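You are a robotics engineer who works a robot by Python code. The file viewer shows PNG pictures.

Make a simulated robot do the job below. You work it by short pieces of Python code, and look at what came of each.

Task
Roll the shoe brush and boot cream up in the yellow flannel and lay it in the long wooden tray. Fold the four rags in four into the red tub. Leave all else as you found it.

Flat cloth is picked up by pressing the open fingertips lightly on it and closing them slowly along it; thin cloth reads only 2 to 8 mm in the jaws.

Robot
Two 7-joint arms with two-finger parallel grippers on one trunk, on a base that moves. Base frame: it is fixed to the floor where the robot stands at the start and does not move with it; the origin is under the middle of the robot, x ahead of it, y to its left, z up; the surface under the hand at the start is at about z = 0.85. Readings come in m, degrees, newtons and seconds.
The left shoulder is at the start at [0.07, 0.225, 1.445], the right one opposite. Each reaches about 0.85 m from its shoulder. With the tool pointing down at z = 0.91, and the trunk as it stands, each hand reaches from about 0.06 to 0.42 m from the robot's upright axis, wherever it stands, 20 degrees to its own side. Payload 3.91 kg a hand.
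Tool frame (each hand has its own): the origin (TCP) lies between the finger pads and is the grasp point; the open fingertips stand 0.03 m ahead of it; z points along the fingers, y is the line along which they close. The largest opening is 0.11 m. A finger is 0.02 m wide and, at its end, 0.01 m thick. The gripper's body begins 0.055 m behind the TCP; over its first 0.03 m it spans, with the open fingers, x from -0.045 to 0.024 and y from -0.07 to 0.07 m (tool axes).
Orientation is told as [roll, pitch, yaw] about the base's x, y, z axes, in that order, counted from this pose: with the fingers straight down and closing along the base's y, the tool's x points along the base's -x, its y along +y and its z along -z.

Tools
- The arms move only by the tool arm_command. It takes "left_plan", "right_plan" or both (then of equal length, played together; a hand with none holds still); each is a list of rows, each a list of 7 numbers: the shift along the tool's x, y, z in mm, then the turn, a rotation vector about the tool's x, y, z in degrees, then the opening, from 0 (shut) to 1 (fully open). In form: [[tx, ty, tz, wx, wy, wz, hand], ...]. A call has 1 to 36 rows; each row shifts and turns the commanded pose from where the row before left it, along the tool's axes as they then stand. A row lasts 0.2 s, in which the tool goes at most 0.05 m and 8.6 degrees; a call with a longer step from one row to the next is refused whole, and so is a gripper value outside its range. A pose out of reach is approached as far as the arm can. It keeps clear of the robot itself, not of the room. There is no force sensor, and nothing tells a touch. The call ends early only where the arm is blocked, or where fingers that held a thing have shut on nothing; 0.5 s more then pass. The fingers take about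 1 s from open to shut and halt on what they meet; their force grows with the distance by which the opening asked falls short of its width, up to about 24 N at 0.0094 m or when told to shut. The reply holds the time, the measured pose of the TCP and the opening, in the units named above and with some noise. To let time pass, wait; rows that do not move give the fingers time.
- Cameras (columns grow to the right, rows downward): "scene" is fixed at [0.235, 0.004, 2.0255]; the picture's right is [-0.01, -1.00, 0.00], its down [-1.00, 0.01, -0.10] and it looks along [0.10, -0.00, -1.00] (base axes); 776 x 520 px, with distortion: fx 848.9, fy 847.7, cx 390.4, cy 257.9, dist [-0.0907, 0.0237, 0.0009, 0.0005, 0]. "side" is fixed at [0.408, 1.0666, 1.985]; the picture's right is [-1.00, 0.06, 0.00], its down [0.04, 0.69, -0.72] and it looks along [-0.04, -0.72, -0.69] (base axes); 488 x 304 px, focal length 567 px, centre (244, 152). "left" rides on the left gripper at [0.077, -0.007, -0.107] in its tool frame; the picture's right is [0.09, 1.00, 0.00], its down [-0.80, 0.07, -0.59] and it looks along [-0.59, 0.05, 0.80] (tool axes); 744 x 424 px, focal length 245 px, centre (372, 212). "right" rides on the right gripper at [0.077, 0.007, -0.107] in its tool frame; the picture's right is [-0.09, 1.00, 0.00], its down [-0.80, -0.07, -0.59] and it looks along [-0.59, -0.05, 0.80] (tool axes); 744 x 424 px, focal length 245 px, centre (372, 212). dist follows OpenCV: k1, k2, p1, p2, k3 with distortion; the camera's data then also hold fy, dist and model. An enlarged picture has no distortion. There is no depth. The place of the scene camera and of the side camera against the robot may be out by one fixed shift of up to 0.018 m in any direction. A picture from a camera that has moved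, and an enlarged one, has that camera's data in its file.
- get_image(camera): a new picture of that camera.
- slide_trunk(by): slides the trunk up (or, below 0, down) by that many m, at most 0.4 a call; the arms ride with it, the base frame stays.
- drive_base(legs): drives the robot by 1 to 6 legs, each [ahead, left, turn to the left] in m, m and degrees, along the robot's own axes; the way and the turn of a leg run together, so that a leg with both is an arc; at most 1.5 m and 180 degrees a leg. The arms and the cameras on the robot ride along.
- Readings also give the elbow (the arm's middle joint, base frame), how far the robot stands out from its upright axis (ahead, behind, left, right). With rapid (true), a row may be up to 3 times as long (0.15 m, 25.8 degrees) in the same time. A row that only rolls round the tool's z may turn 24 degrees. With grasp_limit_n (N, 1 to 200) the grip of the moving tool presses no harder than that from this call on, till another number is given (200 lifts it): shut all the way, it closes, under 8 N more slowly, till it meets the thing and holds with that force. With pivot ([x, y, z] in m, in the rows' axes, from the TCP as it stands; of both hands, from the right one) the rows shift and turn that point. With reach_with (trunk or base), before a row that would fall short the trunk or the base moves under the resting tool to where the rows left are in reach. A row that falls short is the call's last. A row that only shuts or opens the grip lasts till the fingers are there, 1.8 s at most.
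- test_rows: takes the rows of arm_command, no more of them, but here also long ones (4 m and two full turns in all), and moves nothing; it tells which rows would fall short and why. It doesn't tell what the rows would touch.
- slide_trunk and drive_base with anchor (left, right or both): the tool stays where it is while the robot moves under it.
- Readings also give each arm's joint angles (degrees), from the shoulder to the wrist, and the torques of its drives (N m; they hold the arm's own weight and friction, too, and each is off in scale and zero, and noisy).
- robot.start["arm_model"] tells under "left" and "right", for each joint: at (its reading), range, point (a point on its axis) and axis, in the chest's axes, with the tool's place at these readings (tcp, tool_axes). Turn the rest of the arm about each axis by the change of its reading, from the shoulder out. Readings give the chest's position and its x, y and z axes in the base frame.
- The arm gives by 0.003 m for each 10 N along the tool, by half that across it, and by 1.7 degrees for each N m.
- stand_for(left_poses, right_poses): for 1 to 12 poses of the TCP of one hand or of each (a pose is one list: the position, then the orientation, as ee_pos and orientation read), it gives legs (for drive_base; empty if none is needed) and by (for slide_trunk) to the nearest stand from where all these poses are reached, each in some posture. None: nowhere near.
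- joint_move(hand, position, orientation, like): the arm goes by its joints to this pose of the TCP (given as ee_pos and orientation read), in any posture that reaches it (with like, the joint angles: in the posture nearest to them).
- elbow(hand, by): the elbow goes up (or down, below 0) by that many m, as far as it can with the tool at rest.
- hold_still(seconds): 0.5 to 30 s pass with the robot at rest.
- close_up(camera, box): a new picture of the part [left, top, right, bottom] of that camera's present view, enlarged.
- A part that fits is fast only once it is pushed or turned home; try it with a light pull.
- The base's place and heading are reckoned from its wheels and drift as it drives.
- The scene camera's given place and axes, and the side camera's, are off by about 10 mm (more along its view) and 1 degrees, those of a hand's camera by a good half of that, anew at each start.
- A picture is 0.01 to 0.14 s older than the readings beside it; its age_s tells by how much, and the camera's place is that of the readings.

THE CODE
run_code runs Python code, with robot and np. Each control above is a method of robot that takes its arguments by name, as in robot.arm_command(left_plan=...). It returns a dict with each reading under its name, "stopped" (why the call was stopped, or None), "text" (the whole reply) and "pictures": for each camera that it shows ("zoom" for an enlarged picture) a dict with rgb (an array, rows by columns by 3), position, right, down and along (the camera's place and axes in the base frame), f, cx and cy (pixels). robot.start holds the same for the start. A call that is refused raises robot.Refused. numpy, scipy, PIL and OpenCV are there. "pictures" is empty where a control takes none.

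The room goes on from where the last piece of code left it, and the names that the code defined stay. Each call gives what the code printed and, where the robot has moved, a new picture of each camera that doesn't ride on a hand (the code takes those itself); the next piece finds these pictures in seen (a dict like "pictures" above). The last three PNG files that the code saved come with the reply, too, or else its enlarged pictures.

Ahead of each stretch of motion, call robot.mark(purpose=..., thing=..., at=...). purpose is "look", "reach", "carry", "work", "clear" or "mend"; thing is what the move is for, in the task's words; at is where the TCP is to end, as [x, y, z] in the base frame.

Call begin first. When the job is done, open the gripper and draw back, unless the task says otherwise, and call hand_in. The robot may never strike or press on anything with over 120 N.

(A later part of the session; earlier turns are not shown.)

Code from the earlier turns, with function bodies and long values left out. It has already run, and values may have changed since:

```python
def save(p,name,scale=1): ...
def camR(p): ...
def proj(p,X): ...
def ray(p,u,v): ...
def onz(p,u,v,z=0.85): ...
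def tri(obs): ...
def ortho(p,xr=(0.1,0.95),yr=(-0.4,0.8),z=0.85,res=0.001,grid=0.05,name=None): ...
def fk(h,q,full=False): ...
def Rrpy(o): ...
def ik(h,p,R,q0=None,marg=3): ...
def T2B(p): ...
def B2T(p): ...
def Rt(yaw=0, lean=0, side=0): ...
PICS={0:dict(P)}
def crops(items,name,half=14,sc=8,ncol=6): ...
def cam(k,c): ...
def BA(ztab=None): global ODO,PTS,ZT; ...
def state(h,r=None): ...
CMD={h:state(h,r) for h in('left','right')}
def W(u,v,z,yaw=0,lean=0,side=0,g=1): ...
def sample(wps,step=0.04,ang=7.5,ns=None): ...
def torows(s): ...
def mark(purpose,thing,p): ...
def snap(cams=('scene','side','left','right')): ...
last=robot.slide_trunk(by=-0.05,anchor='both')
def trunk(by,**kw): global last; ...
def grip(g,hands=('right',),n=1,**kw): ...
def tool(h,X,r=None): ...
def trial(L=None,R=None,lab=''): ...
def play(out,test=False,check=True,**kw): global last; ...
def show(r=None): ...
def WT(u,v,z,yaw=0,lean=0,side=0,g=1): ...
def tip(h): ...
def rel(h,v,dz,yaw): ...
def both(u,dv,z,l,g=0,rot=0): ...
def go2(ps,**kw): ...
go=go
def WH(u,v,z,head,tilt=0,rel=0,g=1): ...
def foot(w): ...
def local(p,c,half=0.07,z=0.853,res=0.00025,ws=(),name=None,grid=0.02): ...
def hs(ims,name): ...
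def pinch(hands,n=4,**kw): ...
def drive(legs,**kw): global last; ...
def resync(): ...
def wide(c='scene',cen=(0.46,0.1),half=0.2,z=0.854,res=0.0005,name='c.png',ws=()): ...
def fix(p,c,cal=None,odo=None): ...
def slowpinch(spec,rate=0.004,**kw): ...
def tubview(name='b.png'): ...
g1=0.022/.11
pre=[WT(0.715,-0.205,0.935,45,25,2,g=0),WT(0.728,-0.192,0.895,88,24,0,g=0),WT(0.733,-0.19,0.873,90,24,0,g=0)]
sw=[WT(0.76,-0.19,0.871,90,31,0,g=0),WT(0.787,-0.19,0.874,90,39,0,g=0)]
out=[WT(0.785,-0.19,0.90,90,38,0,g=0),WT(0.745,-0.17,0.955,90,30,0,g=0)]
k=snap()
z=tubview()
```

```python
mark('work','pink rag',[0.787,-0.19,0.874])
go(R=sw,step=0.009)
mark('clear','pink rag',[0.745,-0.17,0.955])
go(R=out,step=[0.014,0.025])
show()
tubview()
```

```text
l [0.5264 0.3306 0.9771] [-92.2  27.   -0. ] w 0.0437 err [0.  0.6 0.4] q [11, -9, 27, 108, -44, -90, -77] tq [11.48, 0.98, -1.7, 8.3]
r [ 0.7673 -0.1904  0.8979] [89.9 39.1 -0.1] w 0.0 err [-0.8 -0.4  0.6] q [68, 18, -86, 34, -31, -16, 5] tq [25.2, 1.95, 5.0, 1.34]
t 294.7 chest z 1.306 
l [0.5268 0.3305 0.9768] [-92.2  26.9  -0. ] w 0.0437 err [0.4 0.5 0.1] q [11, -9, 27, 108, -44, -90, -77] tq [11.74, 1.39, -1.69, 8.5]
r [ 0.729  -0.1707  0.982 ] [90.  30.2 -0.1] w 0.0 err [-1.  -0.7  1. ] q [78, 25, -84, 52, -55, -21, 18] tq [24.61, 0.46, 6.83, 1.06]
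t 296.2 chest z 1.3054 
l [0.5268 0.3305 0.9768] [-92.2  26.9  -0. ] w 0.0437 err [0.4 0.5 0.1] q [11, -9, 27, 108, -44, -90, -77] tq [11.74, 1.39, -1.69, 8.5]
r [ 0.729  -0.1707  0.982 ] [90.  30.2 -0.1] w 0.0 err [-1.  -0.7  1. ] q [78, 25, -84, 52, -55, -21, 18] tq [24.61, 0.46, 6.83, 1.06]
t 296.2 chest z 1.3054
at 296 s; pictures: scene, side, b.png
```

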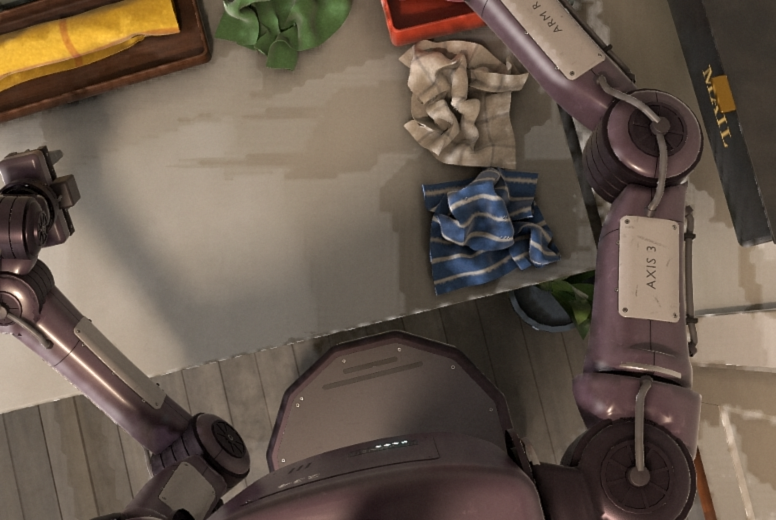

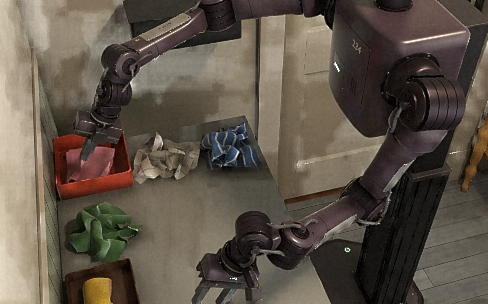

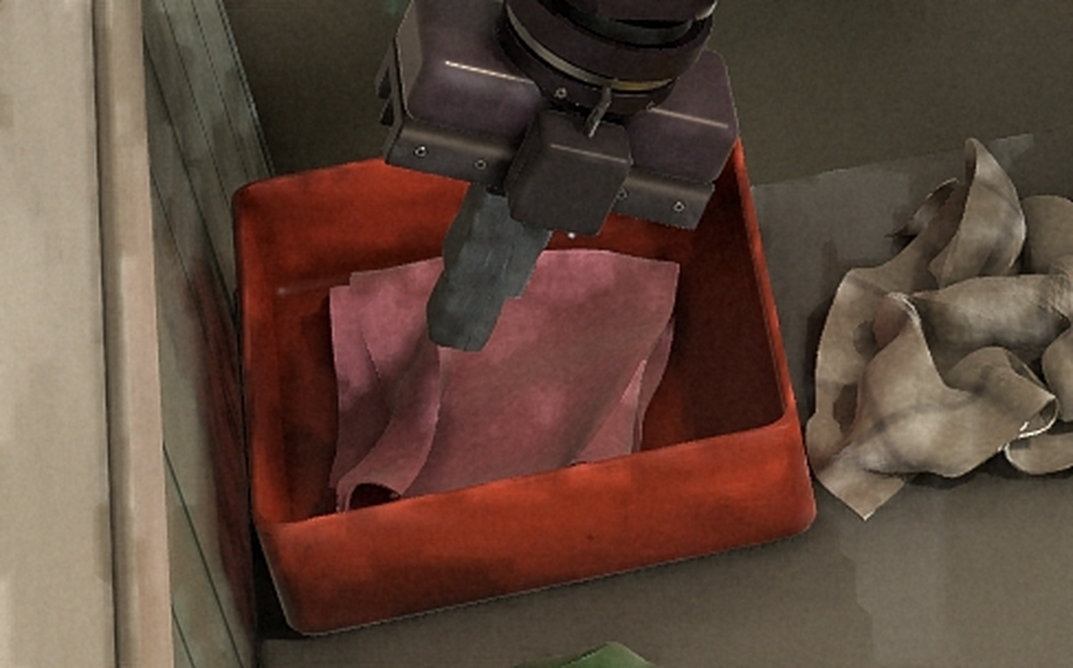

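```python
k=snap(); print(k)
save(cam(k,'right'),'a.png',2)
import inspect
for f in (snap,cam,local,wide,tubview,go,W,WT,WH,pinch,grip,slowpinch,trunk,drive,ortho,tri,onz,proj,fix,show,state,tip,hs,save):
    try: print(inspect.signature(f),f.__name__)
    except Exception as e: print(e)
```

```text
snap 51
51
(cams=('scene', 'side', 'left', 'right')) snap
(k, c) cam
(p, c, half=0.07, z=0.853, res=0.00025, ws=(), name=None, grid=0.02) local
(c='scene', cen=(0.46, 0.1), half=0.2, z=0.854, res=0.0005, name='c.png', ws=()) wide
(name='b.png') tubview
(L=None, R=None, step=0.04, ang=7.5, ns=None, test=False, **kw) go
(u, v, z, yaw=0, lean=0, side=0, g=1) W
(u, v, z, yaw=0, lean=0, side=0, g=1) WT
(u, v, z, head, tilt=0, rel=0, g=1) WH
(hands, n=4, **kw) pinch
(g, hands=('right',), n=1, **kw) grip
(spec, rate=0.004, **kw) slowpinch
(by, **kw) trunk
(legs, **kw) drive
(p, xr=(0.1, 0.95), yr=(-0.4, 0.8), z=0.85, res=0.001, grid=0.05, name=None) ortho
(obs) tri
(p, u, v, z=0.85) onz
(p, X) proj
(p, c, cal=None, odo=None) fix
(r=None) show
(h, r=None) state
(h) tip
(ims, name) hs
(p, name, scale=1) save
at 296 s; pictures: a.png
```

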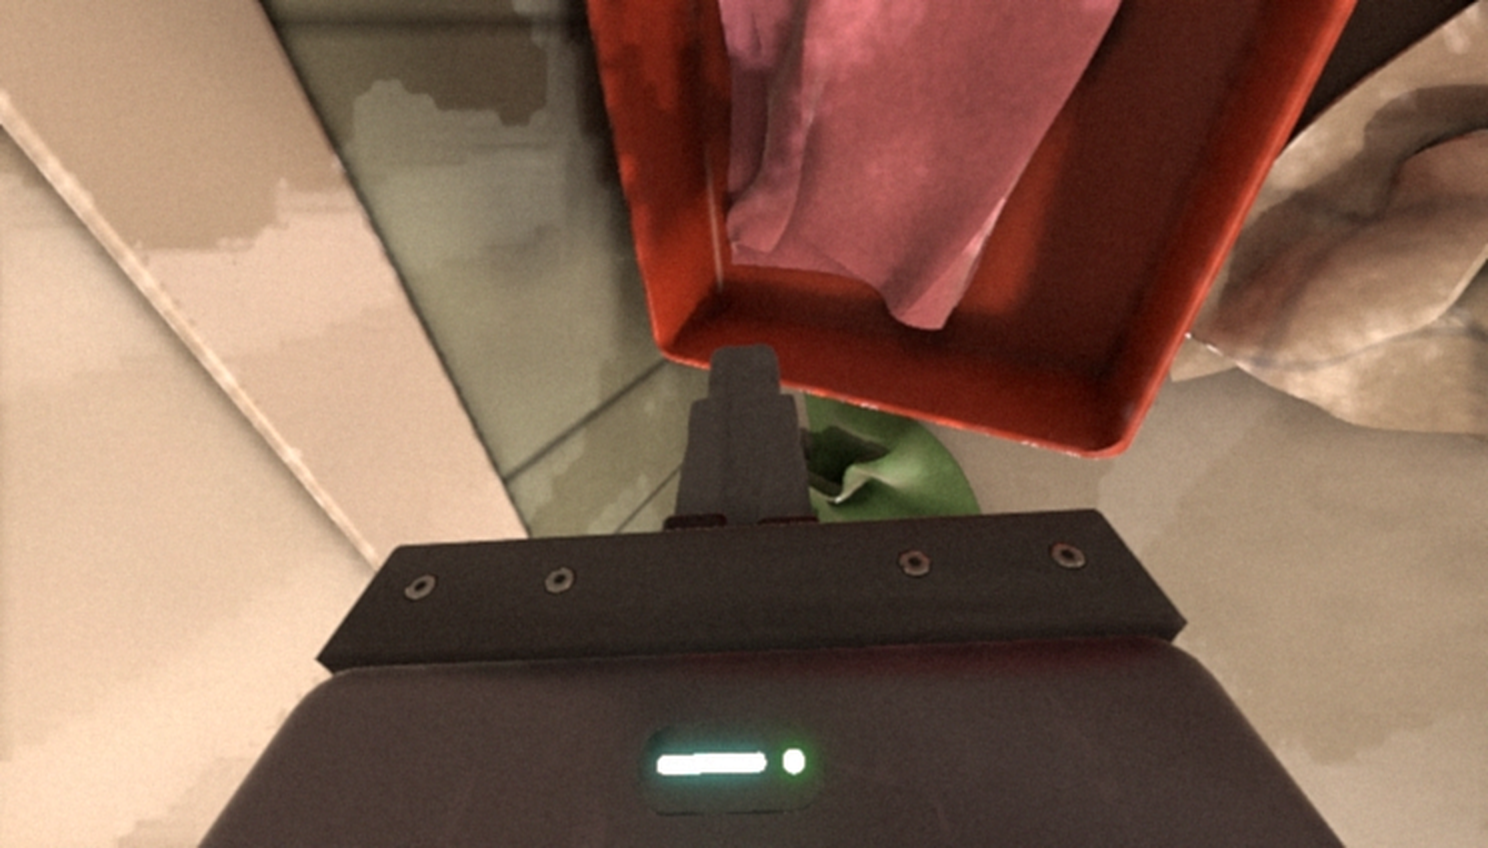

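```python
r=robot.close_up(camera='side',box=[50,135,130,195]); z1=r['pictures']['zoom']; save(z1,'a.png',1)
r=robot.close_up(camera='side',box=[55,195,150,270]); z2=r['pictures']['zoom']; save(z2,'b.png',1)
r=robot.close_up(camera='scene',box=[200,0,370,90]); z3=r['pictures']['zoom']; save(z3,'c.png',1)
print(z1['rgb'].shape,z2['rgb'].shape,z3['rgb'].shape)
```

```text
(304, 488, 3) (304, 488, 3) (519, 776, 3)
at 296 s; pictures: a.png, b.png, c.png
```

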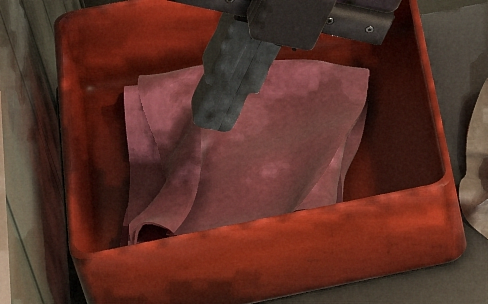

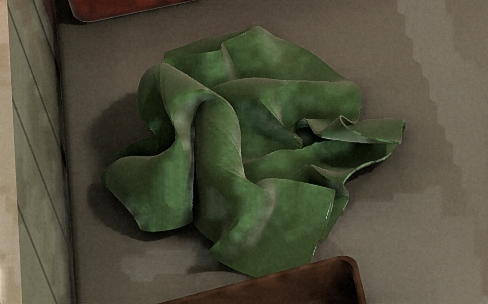

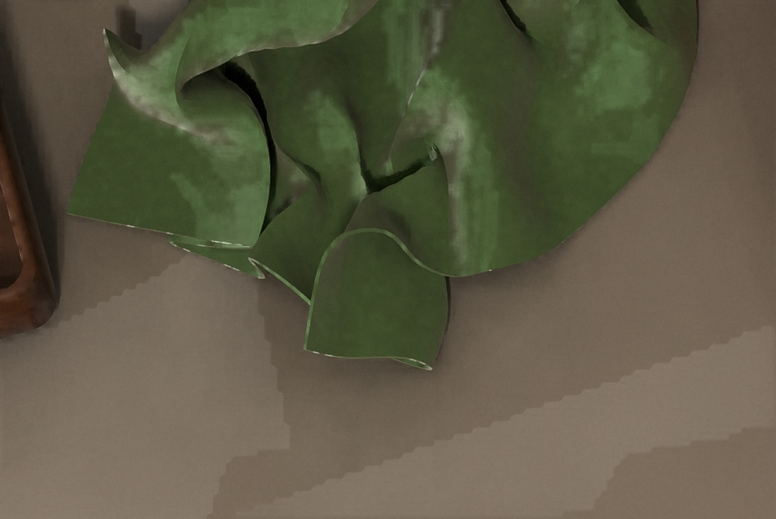

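```python
r=robot.close_up(camera='right',box=[330,20,500,180]); z4=r['pictures']['zoom']; save(z4,'a.png',1.5)
r=robot.close_up(camera='side',box=[62,150,102,185]); z5=r['pictures']['zoom']; save(z5,'b.png',2)
print(z4['rgb'].shape,z5['rgb'].shape)
print({k:v for k,v in z4.items() if k!='rgb'})
```

```text
(424, 744, 3) (304, 488, 3)
{'position': array([ 0.708 , -0.0943,  1.0717]), 'right': array([-0.8596, -0.106 , -0.4998]), 'down': array([-0.4089,  0.7293,  0.5485]), 'along': array([ 0.3064,  0.6758, -0.6703]), 'f': 648.6, 'cx': 258.0, 'cy': 508.8, 'age_s': 0.016}
at 296 s; pictures: a.png, b.png
```

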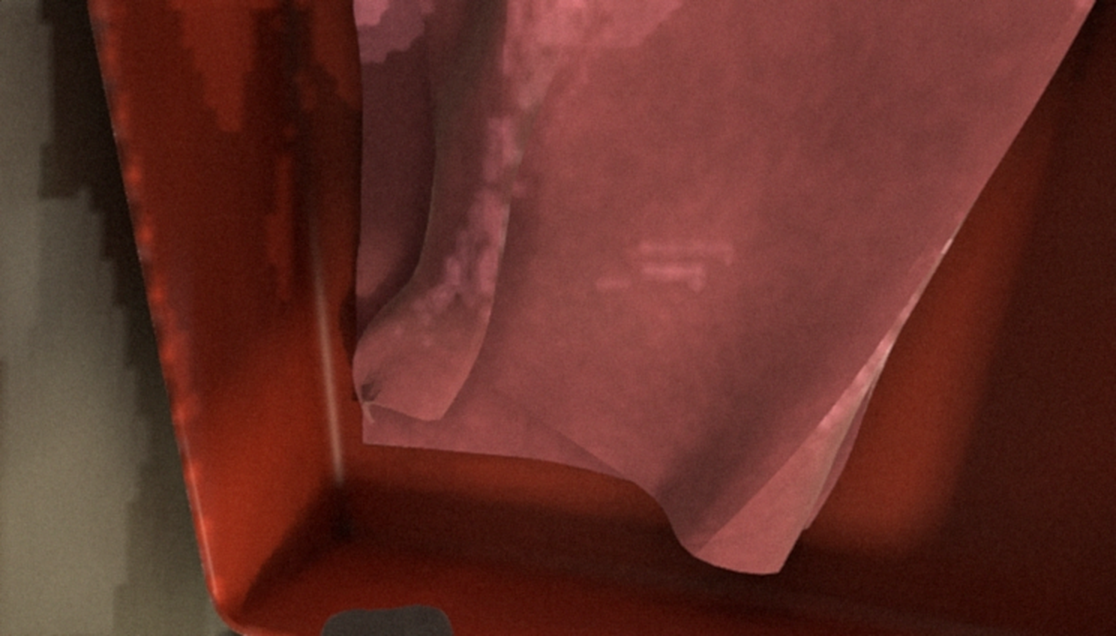

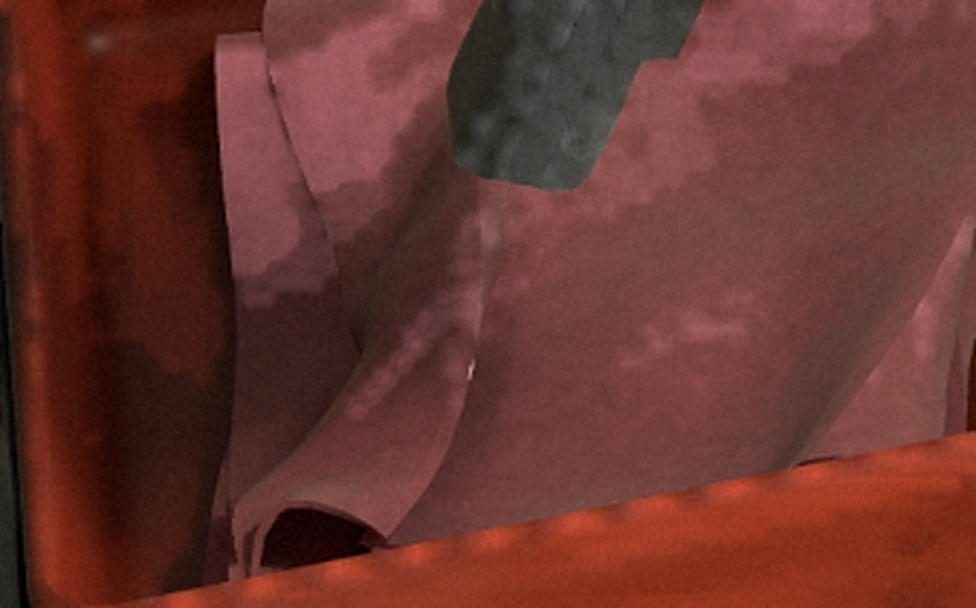

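```python
zs=fix(robot.close_up(camera='scene',box=[205,0,345,90])['pictures']['zoom'],'scene')
zd=fix(robot.close_up(camera='side',box=[62,198,146,262])['pictures']['zoom'],'side')
save(zs,'a.png',1.5); save(zd,'b.png',2.4)
save(cam(51,'left'),'c.png',2)
print(zs['position'],zs['rgb'].shape)
```

```text
[ 0.23115699 -0.04333136  2.02582728] (519, 776, 3)
at 296 s; pictures: a.png, b.png, c.png
```

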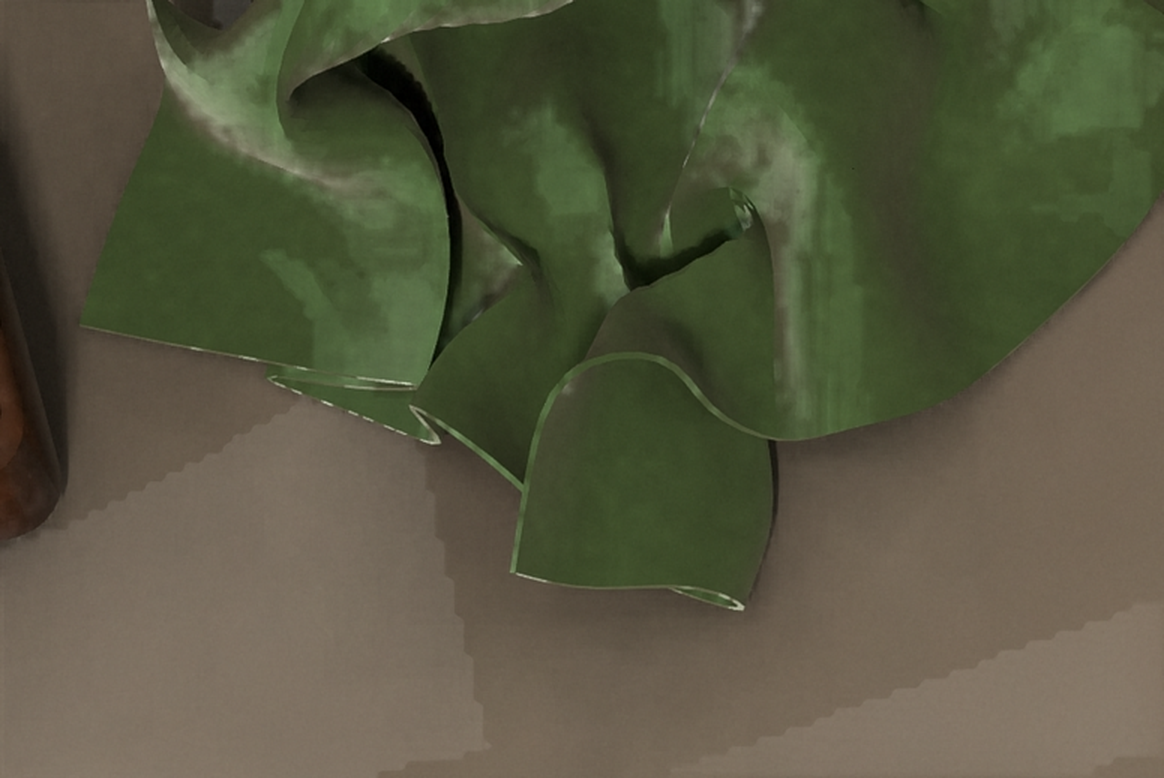

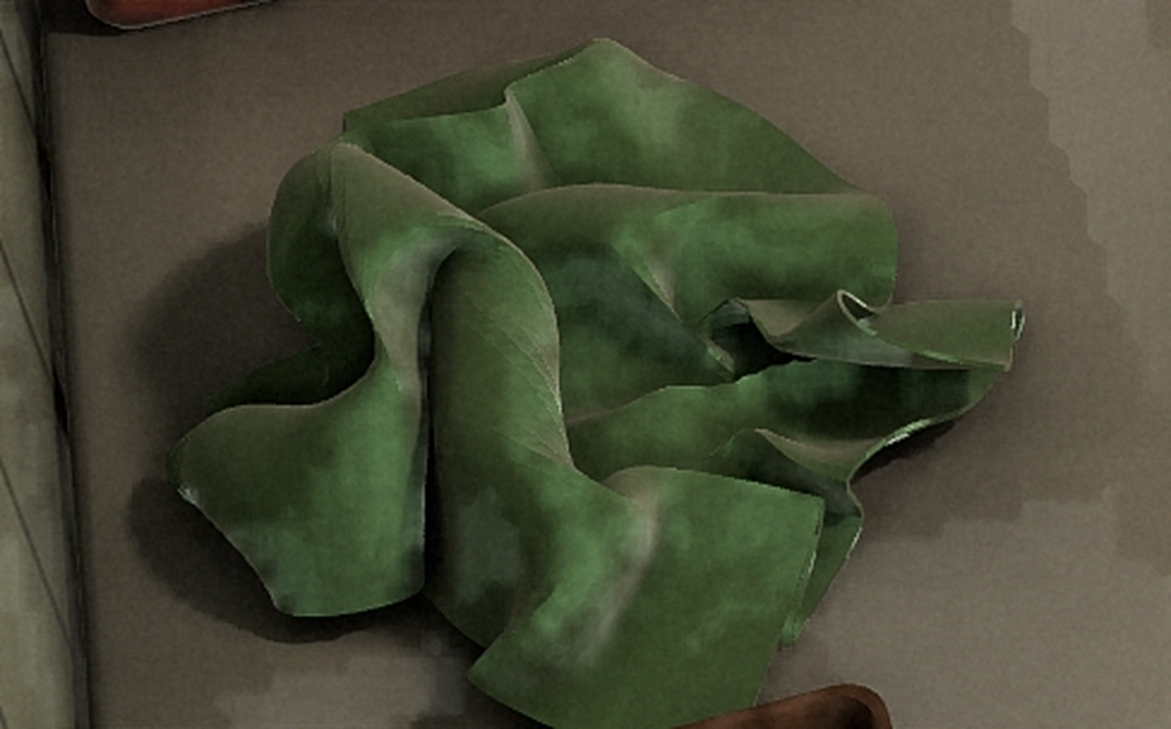

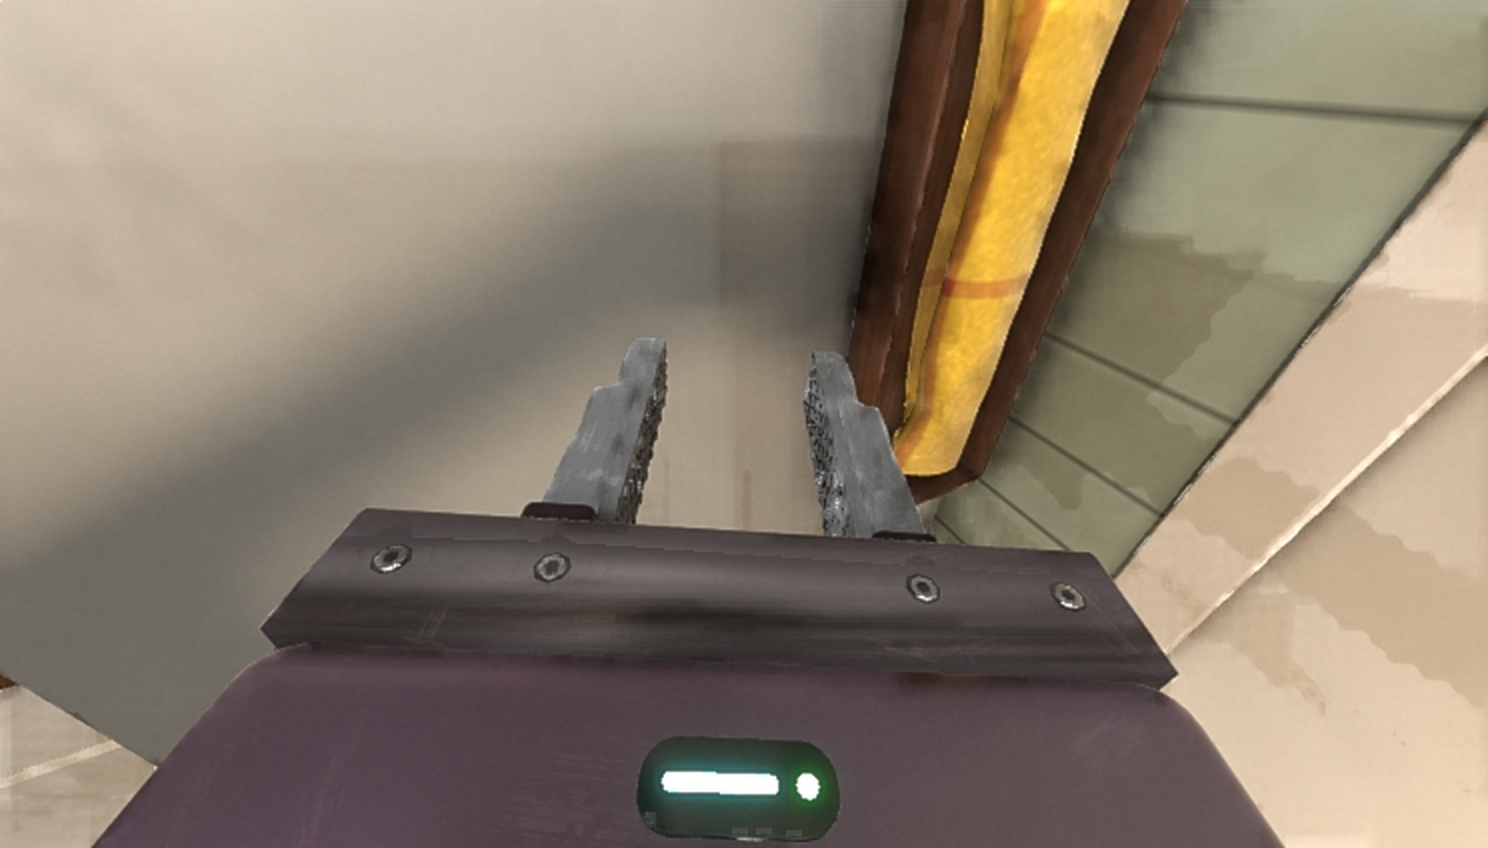

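```python
def T(a,b): 
    return tri([(zs,a[0]/1.5,a[1]/1.5),(zd,b[0]/2.4,b[1]/2.4)])
for n,a,b in [('B',(514,572),(1008,368)),('Bfold',(742,607),(1021,303)),('peak',(625,355),(840,292)),('Afold',(418,385),(822,500)),('Aunder',(270,380),(790,645)),('z1',(437,441),(860,515)),('z2',(412,407),(848,485)),('right',(790,438),(885,305)),('spike',(150,5),(470,678))]:
    print(n,T(a,b))
for z in (0.853,0.86,0.87): print('A',z,onz(zs,80/1.5,325/1.5,z))
```

```text
B (array([0.63942948, 0.04671882, 0.88101218]), [0.001, 0.001])
Bfold (array([0.63301926, 0.01123822, 0.85849141]), [0.0, 0.0])
peak (array([0.67080811, 0.01953671, 0.88527303]), [0.0004, 0.0004])
Afold (array([0.68285552, 0.05670767, 0.86278081]), [0.0003, 0.0003])
Aunder (array([0.69503436, 0.08278643, 0.84958853]), [0.0003, 0.0003])
z1 (array([0.67569438, 0.05638224, 0.85439269]), [0.0002, 0.0002])
z2 (array([0.67701242, 0.05822034, 0.86792614]), [0.0006, 0.0006])
right (array([ 0.66265367, -0.00320711,  0.85103372]), [0.0004, 0.0004])
spike (array([0.75904013, 0.08632613, 0.86691265]), [0.0004, 0.0004])
A 0.853 [0.71155558 0.11239105 0.853     ]
A 0.86 [0.70868833 0.11146162 0.86      ]
A 0.87 [0.70459226 0.11013387 0.87      ]
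at 296 s; pictures: none, as the robot has not moved
```

```python
from PIL import Image
ims=[]
for k in range(0,52):
    for c in ('left','right'):
        try: p=cam(k,c)
        except Exception as e: continue
        X=np.array([0.76,-0.06,0.865])
        d=X-p['position']; dist=np.linalg.norm(d)
        if d@p['along']<=0.05: continue
        x,y=proj(p,X)
        if 20<x<724 and 10<y<414:
            px=p['rgb'][int(y),int(x)].astype(int)
            if px[1]>px[0]+8: print(k,c,np.round(p['position'],2),round(dist,2),int(x),int(y))
```

```text
0 left [0.52 0.13 1.11] 0.39 261 257
4 right [ 0.36 -0.1   1.02] 0.44 370 364
9 right [ 0.47 -0.06  1.02] 0.33 142 45
10 left [0.37 0.31 0.97] 0.55 422 251
10 right [ 0.37 -0.06  0.97] 0.41 257 36
11 right [ 0.33 -0.06  1.  ] 0.45 223 40
12 left [0.32 0.32 1.01] 0.6 645 383
13 left [0.33 0.32 0.99] 0.59 644 396
18 left [0.67 0.47 1.  ] 0.56 341 399
25 left [0.58 0.45 1.08] 0.58 93 271
30 left [0.26 0.17 1.03] 0.58 143 291
31 left [0.19 0.16 1.07] 0.64 96 291
33 left [0.33 0.27 1.07] 0.58 64 261
43 right [ 0.43 -0.12  1.07] 0.39 174 211
at 296 s; pictures: none, as the robot has not moved
```

```python
import cv2
out_=[]
for k,c in [(0,'left'),(9,'right'),(43,'right'),(10,'right'),(47,'right'),(48,'right'),(49,'right'),(50,'right')]:
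    try: p=cam(k,c)
    except Exception as e: continue
    x,y=proj(p,np.array([0.73,-0.02,0.865])); print(k,c,np.round(p['position'],2),int(x),int(y))
    x=int(np.clip(x,110,634)); y=int(np.clip(y,80,344))
    out_.append(cv2.resize(p['rgb'][y-80:y+80,x-110:x+110],None,fx=2.5,fy=2.5,interpolation=cv2.INTER_CUBIC))
while len(out_)<9: out_.append(np.zeros_like(out_[0]))
Image.fromarray(np.vstack([np.hstack(out_[i:i+3]) for i in (0,3,6)])).save('a.png')
```

```text
0 left [0.52 0.13 1.11] 280 239
9 right [ 0.47 -0.06  1.02] 187 95
43 right [ 0.43 -0.12  1.07] 214 228
10 right [ 0.37 -0.06  0.97] 274 74
47 right [ 0.6  -0.23  0.99] 591 84
48 right [ 0.6  -0.3   0.96] 654 64
49 right [ 0.56 -0.25  1.05] 599 92
50 right [ 0.67 -0.27  1.  ] 389 317
at 296 s; pictures: a.png
```

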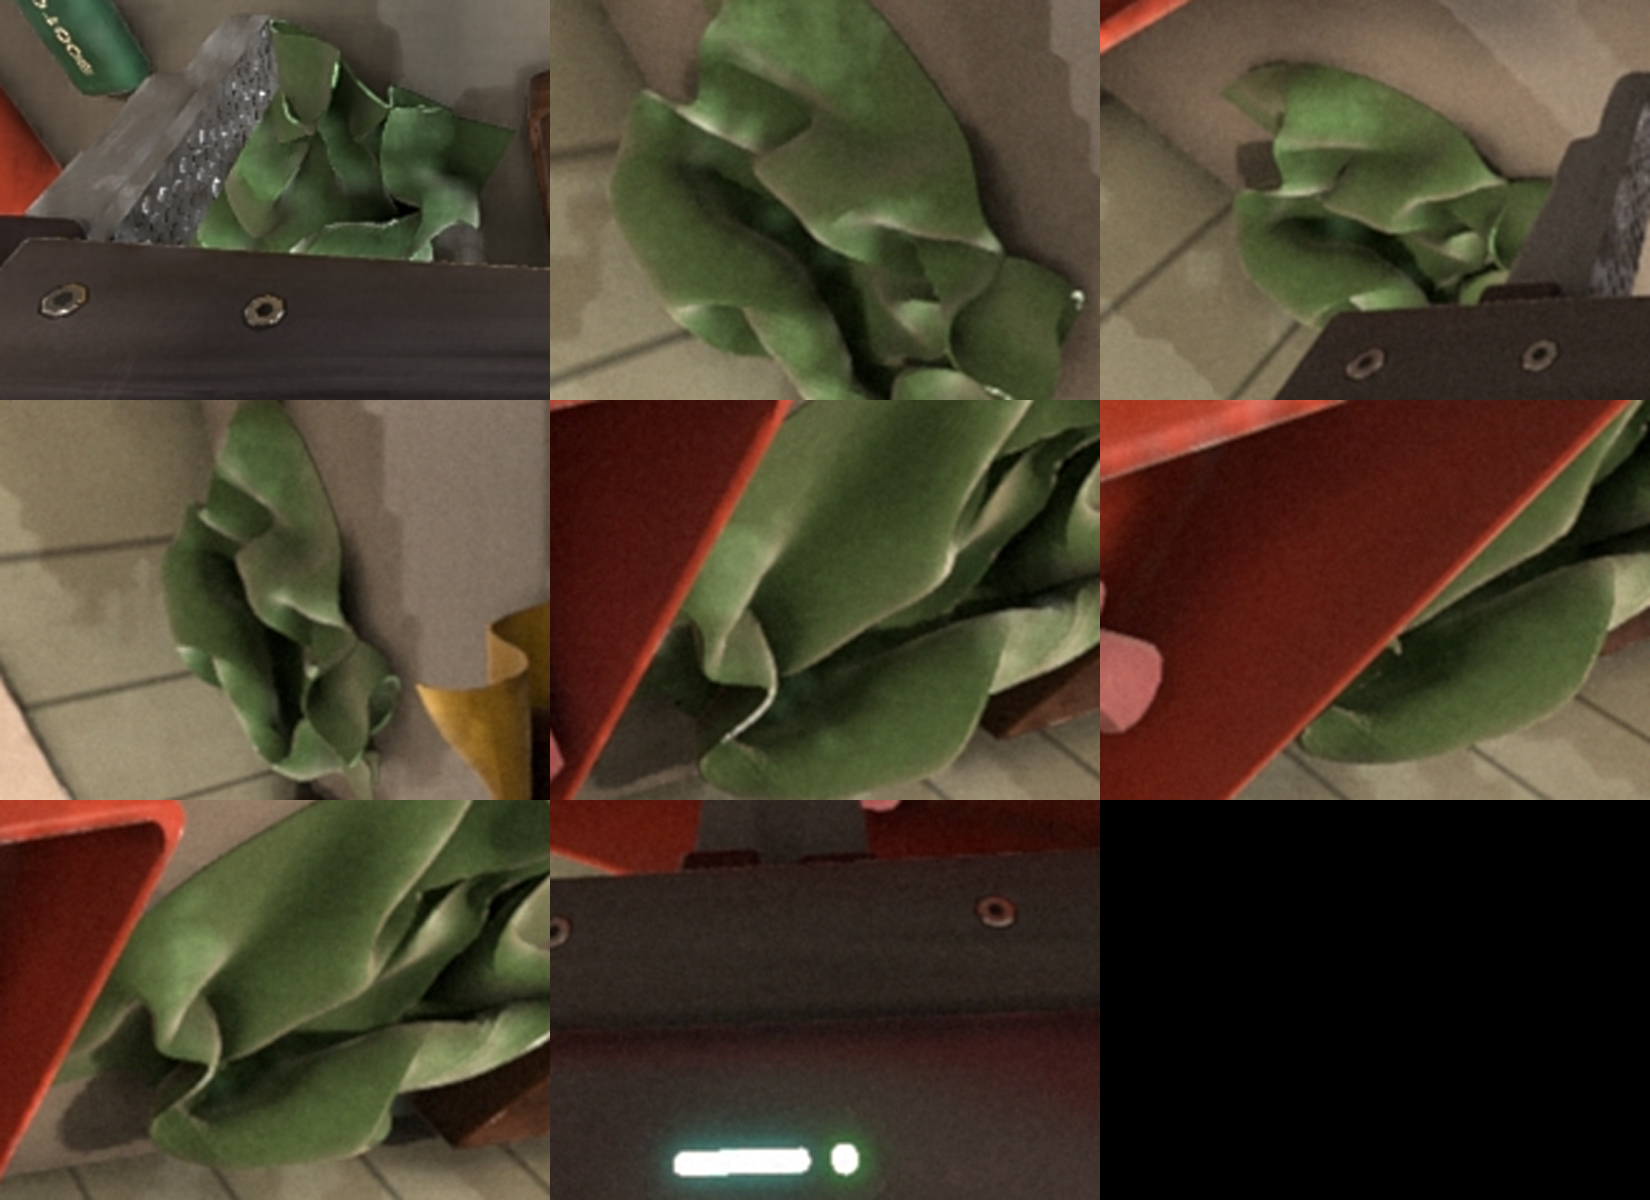

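```python
w=WT(0.645,0.034,0.8745,-20,18,-32,g=0.4)
print(w)
print(Rt(-20,18,-32))
print(CMD)
print(B2T(last['right_elbow']),B2T(last['left_elbow']))
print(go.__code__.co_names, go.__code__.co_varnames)
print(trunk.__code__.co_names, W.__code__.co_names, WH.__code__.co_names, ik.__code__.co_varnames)
```

```text
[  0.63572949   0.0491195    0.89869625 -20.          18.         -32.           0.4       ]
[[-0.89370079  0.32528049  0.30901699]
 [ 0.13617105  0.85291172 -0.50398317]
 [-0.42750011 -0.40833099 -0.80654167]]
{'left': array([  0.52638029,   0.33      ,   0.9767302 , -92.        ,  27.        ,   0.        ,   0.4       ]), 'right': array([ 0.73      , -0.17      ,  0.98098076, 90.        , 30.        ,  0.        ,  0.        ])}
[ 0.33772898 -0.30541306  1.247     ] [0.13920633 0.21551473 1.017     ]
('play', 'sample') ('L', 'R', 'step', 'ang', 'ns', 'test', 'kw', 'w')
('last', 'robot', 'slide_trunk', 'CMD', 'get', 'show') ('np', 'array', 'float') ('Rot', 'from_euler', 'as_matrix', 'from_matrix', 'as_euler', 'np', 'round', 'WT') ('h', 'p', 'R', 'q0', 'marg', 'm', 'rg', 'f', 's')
at 296 s; pictures: none, as the robot has not moved
```

```python
mark('reach','green rag',[0.63,0.06,0.92])
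trunk(0.095)
C=np.array([0.646,0.033,0.875]); ax=Rt(-20,18,-32)[:,2]
pre=C-0.035*ax
Lp=[WT(0.585,0.19,0.985,-58,24,-15,g=0.38),WT(*pre,-20,18,-32,g=0.38)]
Rp=[WT(0.68,-0.165,1.04,90,27,g=0.3),WT(0.60,-0.15,1.01,90,20,g=0.5)]
print(go(L=Lp+[WT(*C,-20,18,-32,g=0.38)],R=Rp+[Rp[-1]],test=True))
```

```text
l [0.5265 0.3312 1.0709] [-92.1  26.9   0. ] w 0.0437 err [ 0.1  1.2 -0.9] q [11, -9, 27, 108, -44, -90, -77] tq [11.87, 0.88, -1.54, 8.53]
r [ 0.7289 -0.1699  1.076 ] [90.  30.1 -0.1] w 0.0 err [-1.1  0.1 -0.1] q [78, 25, -84, 52, -54, -21, 18] tq [25.54, 1.81, 6.96, 1.41]
t 297.9 chest z 1.4005 
15 rows: every row is in reach
True
at 298 s; pictures: scene, side
```

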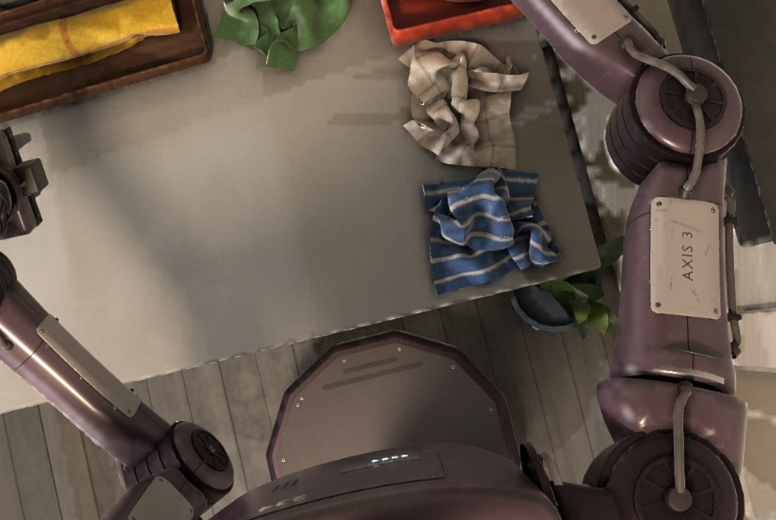

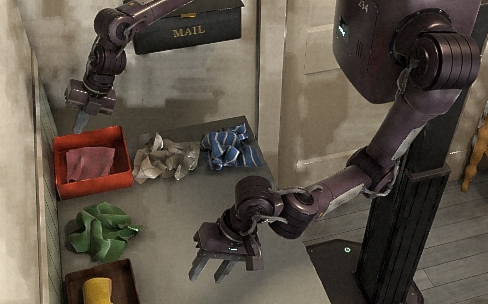

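```python
Rp=[WT(0.69,-0.16,1.025,90,22,g=0.3),WT(0.625,-0.145,0.975,90,10,g=0.5)]
go(L=Lp,R=Rp)
print(B2T(last['right_elbow']))
k=snap()
p=cam(k,'left')
im=p['rgb'].copy(); im=cv2.resize(im,None,fx=2,fy=2,interpolation=cv2.INTER_CUBIC)
for X in [(0.6394,0.0467,0.881),(0.633,0.0112,0.8585),(0.6708,0.0195,0.885)]:
    x,y=proj(p,np.array(X)); cv2.circle(im,(int(2*x+.5),int(2*y+.5)),5,(255,0,0),1)
Image.fromarray(im).save('a.png')
```

```text
l [0.6261 0.0667 0.9271] [-20.   18.1 -31.8] w 0.0406 err [ 0.2  1.  -0.3] q [28, -12, 12, 54, -34, -59, 10] tq [16.48, -3.2, -1.19, 8.63]
r [ 0.6201 -0.1457  1.005 ] [89.9 10.1 -0.3] w 0.055 err [ 0.3 -0.7  0.5] q [72, 24, -83, 57, -71, -19, 28] tq [24.03, 0.34, 6.52, 1.62]
t 302.5 chest z 1.4008 
[ 0.33254273 -0.30115832  1.316     ]
snap 52
at 303 s; pictures: scene, side, a.png
```

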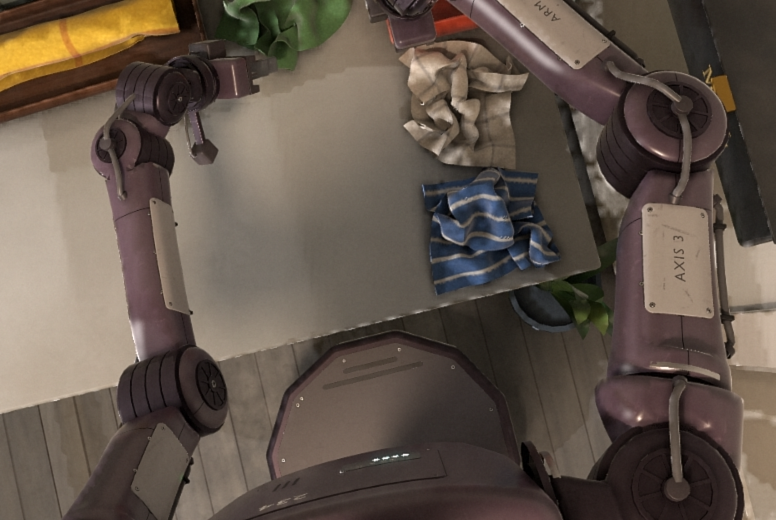

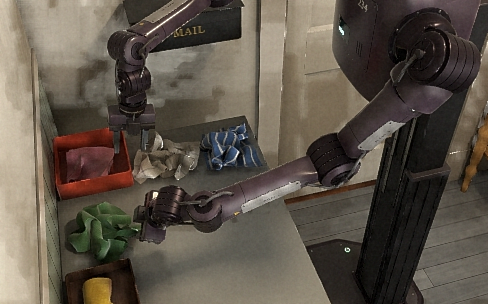

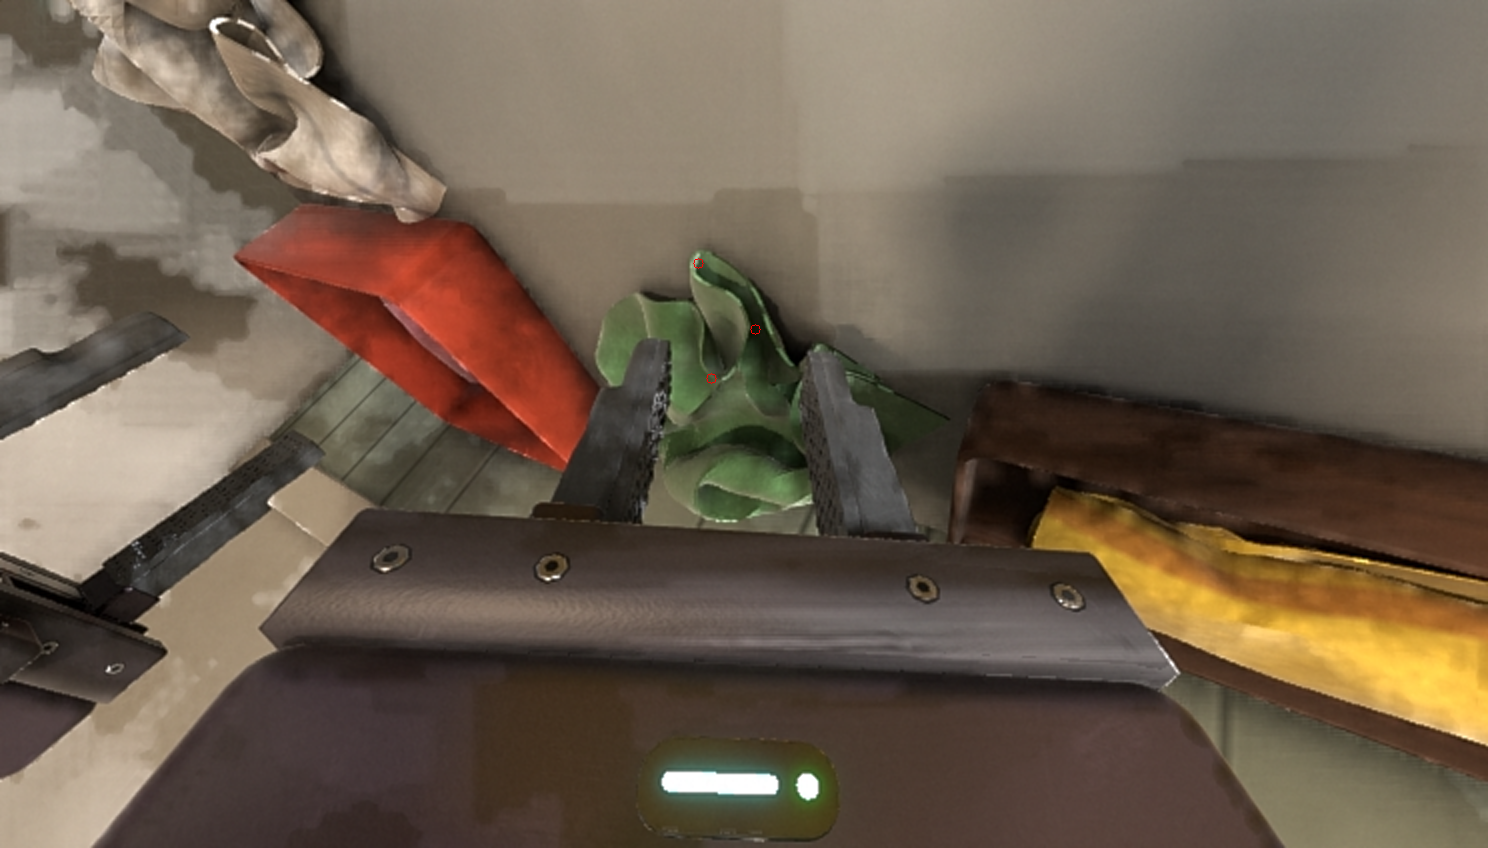

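```python
def tipbox(C,R,w):
    out=[]
    for s in (-1,1):
        out.append([np.array(C)+R[:,0]*a+R[:,1]*s*b for a,b in [(-0.01,w/2),(0.01,w/2),(0.01,w/2+0.01),(-0.01,w/2+0.01)]])
    return out
def over(p,specs,pts=(),sc=1.5,name=None):
    im=cv2.resize(p['rgb'],None,fx=sc,fy=sc,interpolation=cv2.INTER_CUBIC)
    cols=[(255,255,0),(0,255,255),(255,0,255)]
    for i,(C,R,w) in enumerate(specs):
        for q in tipbox(C,R,w):
            P=np.array([proj(p,x) for x in q])*sc
            cv2.polylines(im,[P.astype(np.int32)],True,cols[i%3],1)
    for X in pts:
        x,y=proj(p,np.array(X)); cv2.circle(im,(int(sc*x),int(sc*y)),5,(255,0,0),1)
    if name: Image.fromarray(im).save(name)
    return im
def zoom(c,X,half=60):
    p=fix(robot.get_image(camera=c)['pictures'][c],c)
    x,y=proj(p,np.array(X)); H,Wd=p['rgb'].shape[:2]
    hx=half*Wd/H
    x=np.clip(x,hx,Wd-hx); y=np.clip(y,half,H-half)
    return fix(robot.close_up(camera=c,box=[int(x-hx),int(y-half),int(x+hx),int(y+half)])['pictures']['zoom'],c)
R_=Rt(-20,18,-32); C2=np.array([0.648,0.024,0.873])
pts=[(0.6394,0.0467,0.881),(0.633,0.0112,0.8585),(0.6708,0.0195,0.885)]
zl=zoom('left',C,50); over(zl,[(C,R_,0.04),(C2,R_,0.002)],pts,name='a.png')
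zr=zoom('right',C,50); over(zr,[(C,R_,0.04),(C2,R_,0.002)],pts,name='b.png');
```

```text
at 303 s; pictures: a.png, b.png
```

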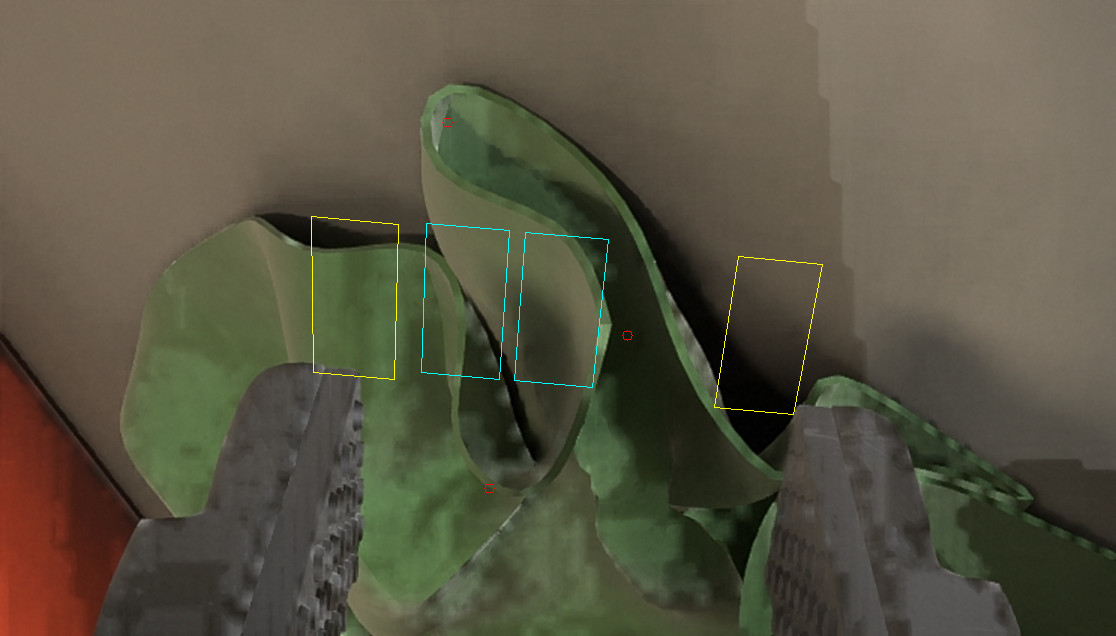

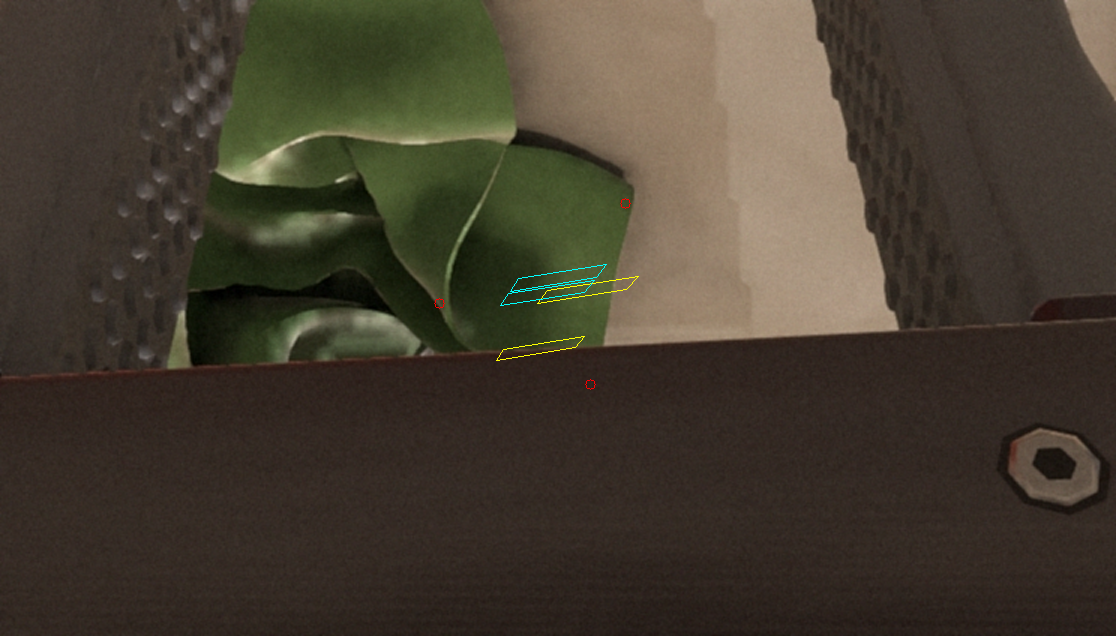

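```python
mark('reach','green rag',C2)
go(L=[WT(0.645,0.031,0.875,-20,18,-32,g=0.36)],step=0.018)
go(L=[WT(0.646,0.023,0.873,-20,18,-32,g=0.0)],ns=[5])
pinch(['left'],n=1)
zl=zoom('left',C,60); over(zl,[],name='a.png');
```

```text
l [0.6363 0.0476 0.8989] [-20.   18.1 -31.8] w 0.0406 err [ 0.5  1.5 -0.3] q [33, -11, 9, 42, -28, -52, 7] tq [17.13, -4.09, -1.01, 8.26]
r [ 0.6198 -0.1456  1.0052] [90.  10.2 -0.3] w 0.055 err [ 0.  -0.6  0.7] q [72, 24, -83, 57, -72, -19, 28] tq [23.21, 0.91, 6.61, 1.35]
t 303.5 chest z 1.4008 
l [0.6365 0.0404 0.8965] [-19.8  17.9 -32. ] w 0.002 err [-0.3  2.3 -0.7] q [33, -12, 9, 40, -28, -51, 6] tq [17.2, -4.09, -0.98, 8.39]
r [ 0.6202 -0.1458  1.0049] [90.  10.1 -0.3] w 0.055 err [ 0.4 -0.8  0.4] q [72, 24, -83, 57, -71, -19, 28] tq [23.44, 0.99, 6.73, 1.91]
t 305.6 chest z 1.4008 
l [0.6365 0.0403 0.8966] [-19.8  17.9 -32. ] w 0.002 err [-0.2  2.2 -0.6] q [34, -12, 9, 40, -28, -51, 6] tq [17.73, -3.99, -0.92, 7.94]
r [ 0.6202 -0.1458  1.0049] [90.  10.1 -0.3] w 0.055 err [ 0.4 -0.8  0.4] q [72, 24, -83, 57, -71, -19, 28] tq [23.65, 0.62, 6.72, 1.43]
t 305.9 chest z 1.4008
at 306 s; pictures: scene, side, a.png
```

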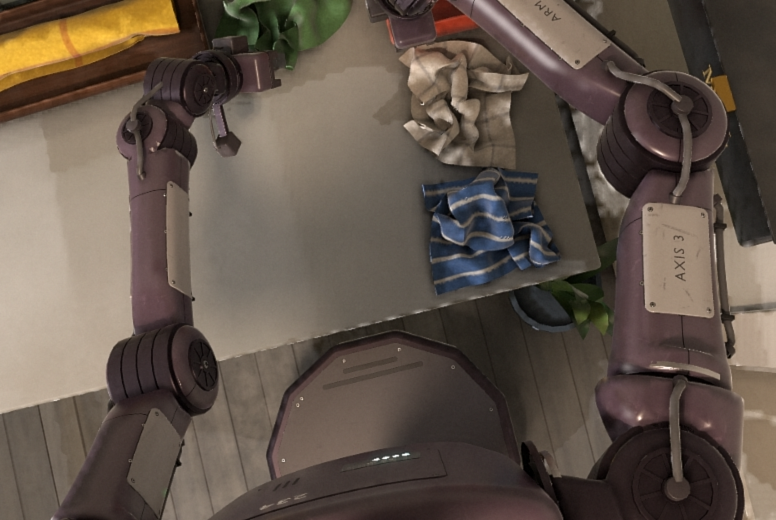

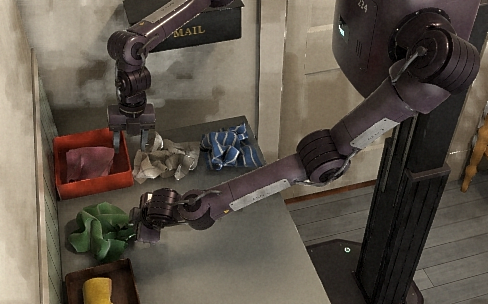

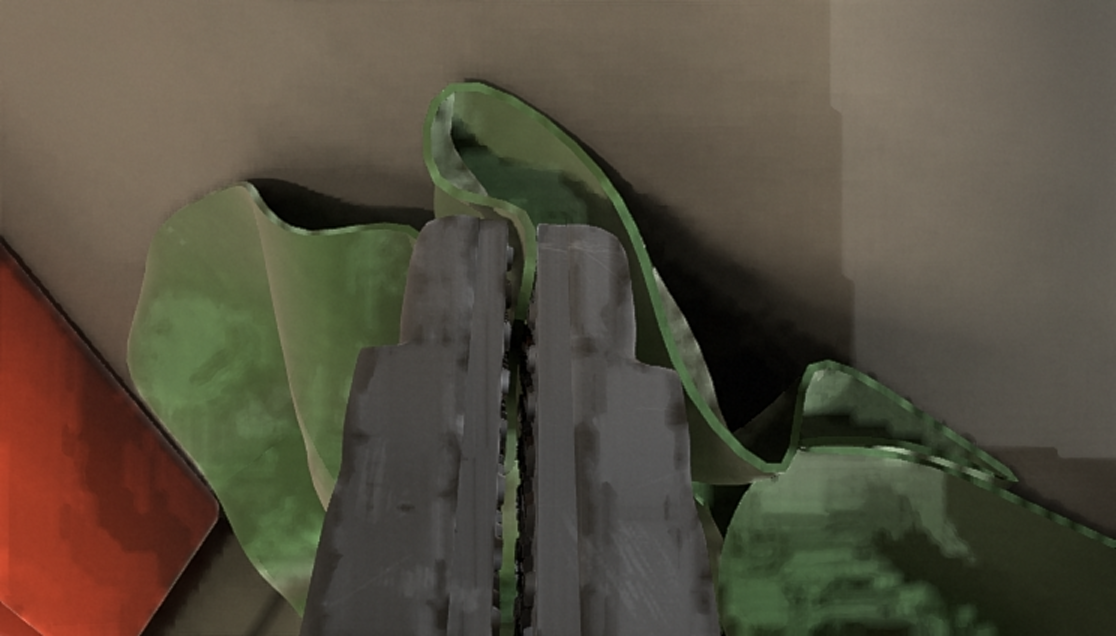

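```python
mark('work','green rag',[0.45,0.13,0.95])
go(L=[WT(0.61,0.035,0.91,-22,20,-28,g=0),WT(0.53,0.065,0.935,-30,22,-22,g=0),WT(0.45,0.125,0.94,-42,20,-18,g=0)],step=0.025)
k=snap()
wide('scene',(0.56,0.06),0.2,name='a.png'); wide('side',(0.6,0.04),0.22,name='b.png'); save(cam(k,'right'),'c.png',2)
```

```text
l [0.4399 0.135  0.9665] [-42.1  20.1 -18. ] w 0.002 err [ 0.2  1.3 -0.3] q [-7, -1, 1, 107, -58, -70, 19] tq [7.9, -0.81, -0.07, 8.77]
r [ 0.6202 -0.1456  1.0049] [89.9 10.1 -0.3] w 0.055 err [ 0.4 -0.6  0.4] q [72, 24, -83, 56, -71, -19, 28] tq [23.56, 0.3, 6.52, 1.43]
t 309.3 chest z 1.4004 
snap 53
at 309 s; pictures: scene, side, a.png, b.png, c.png
```

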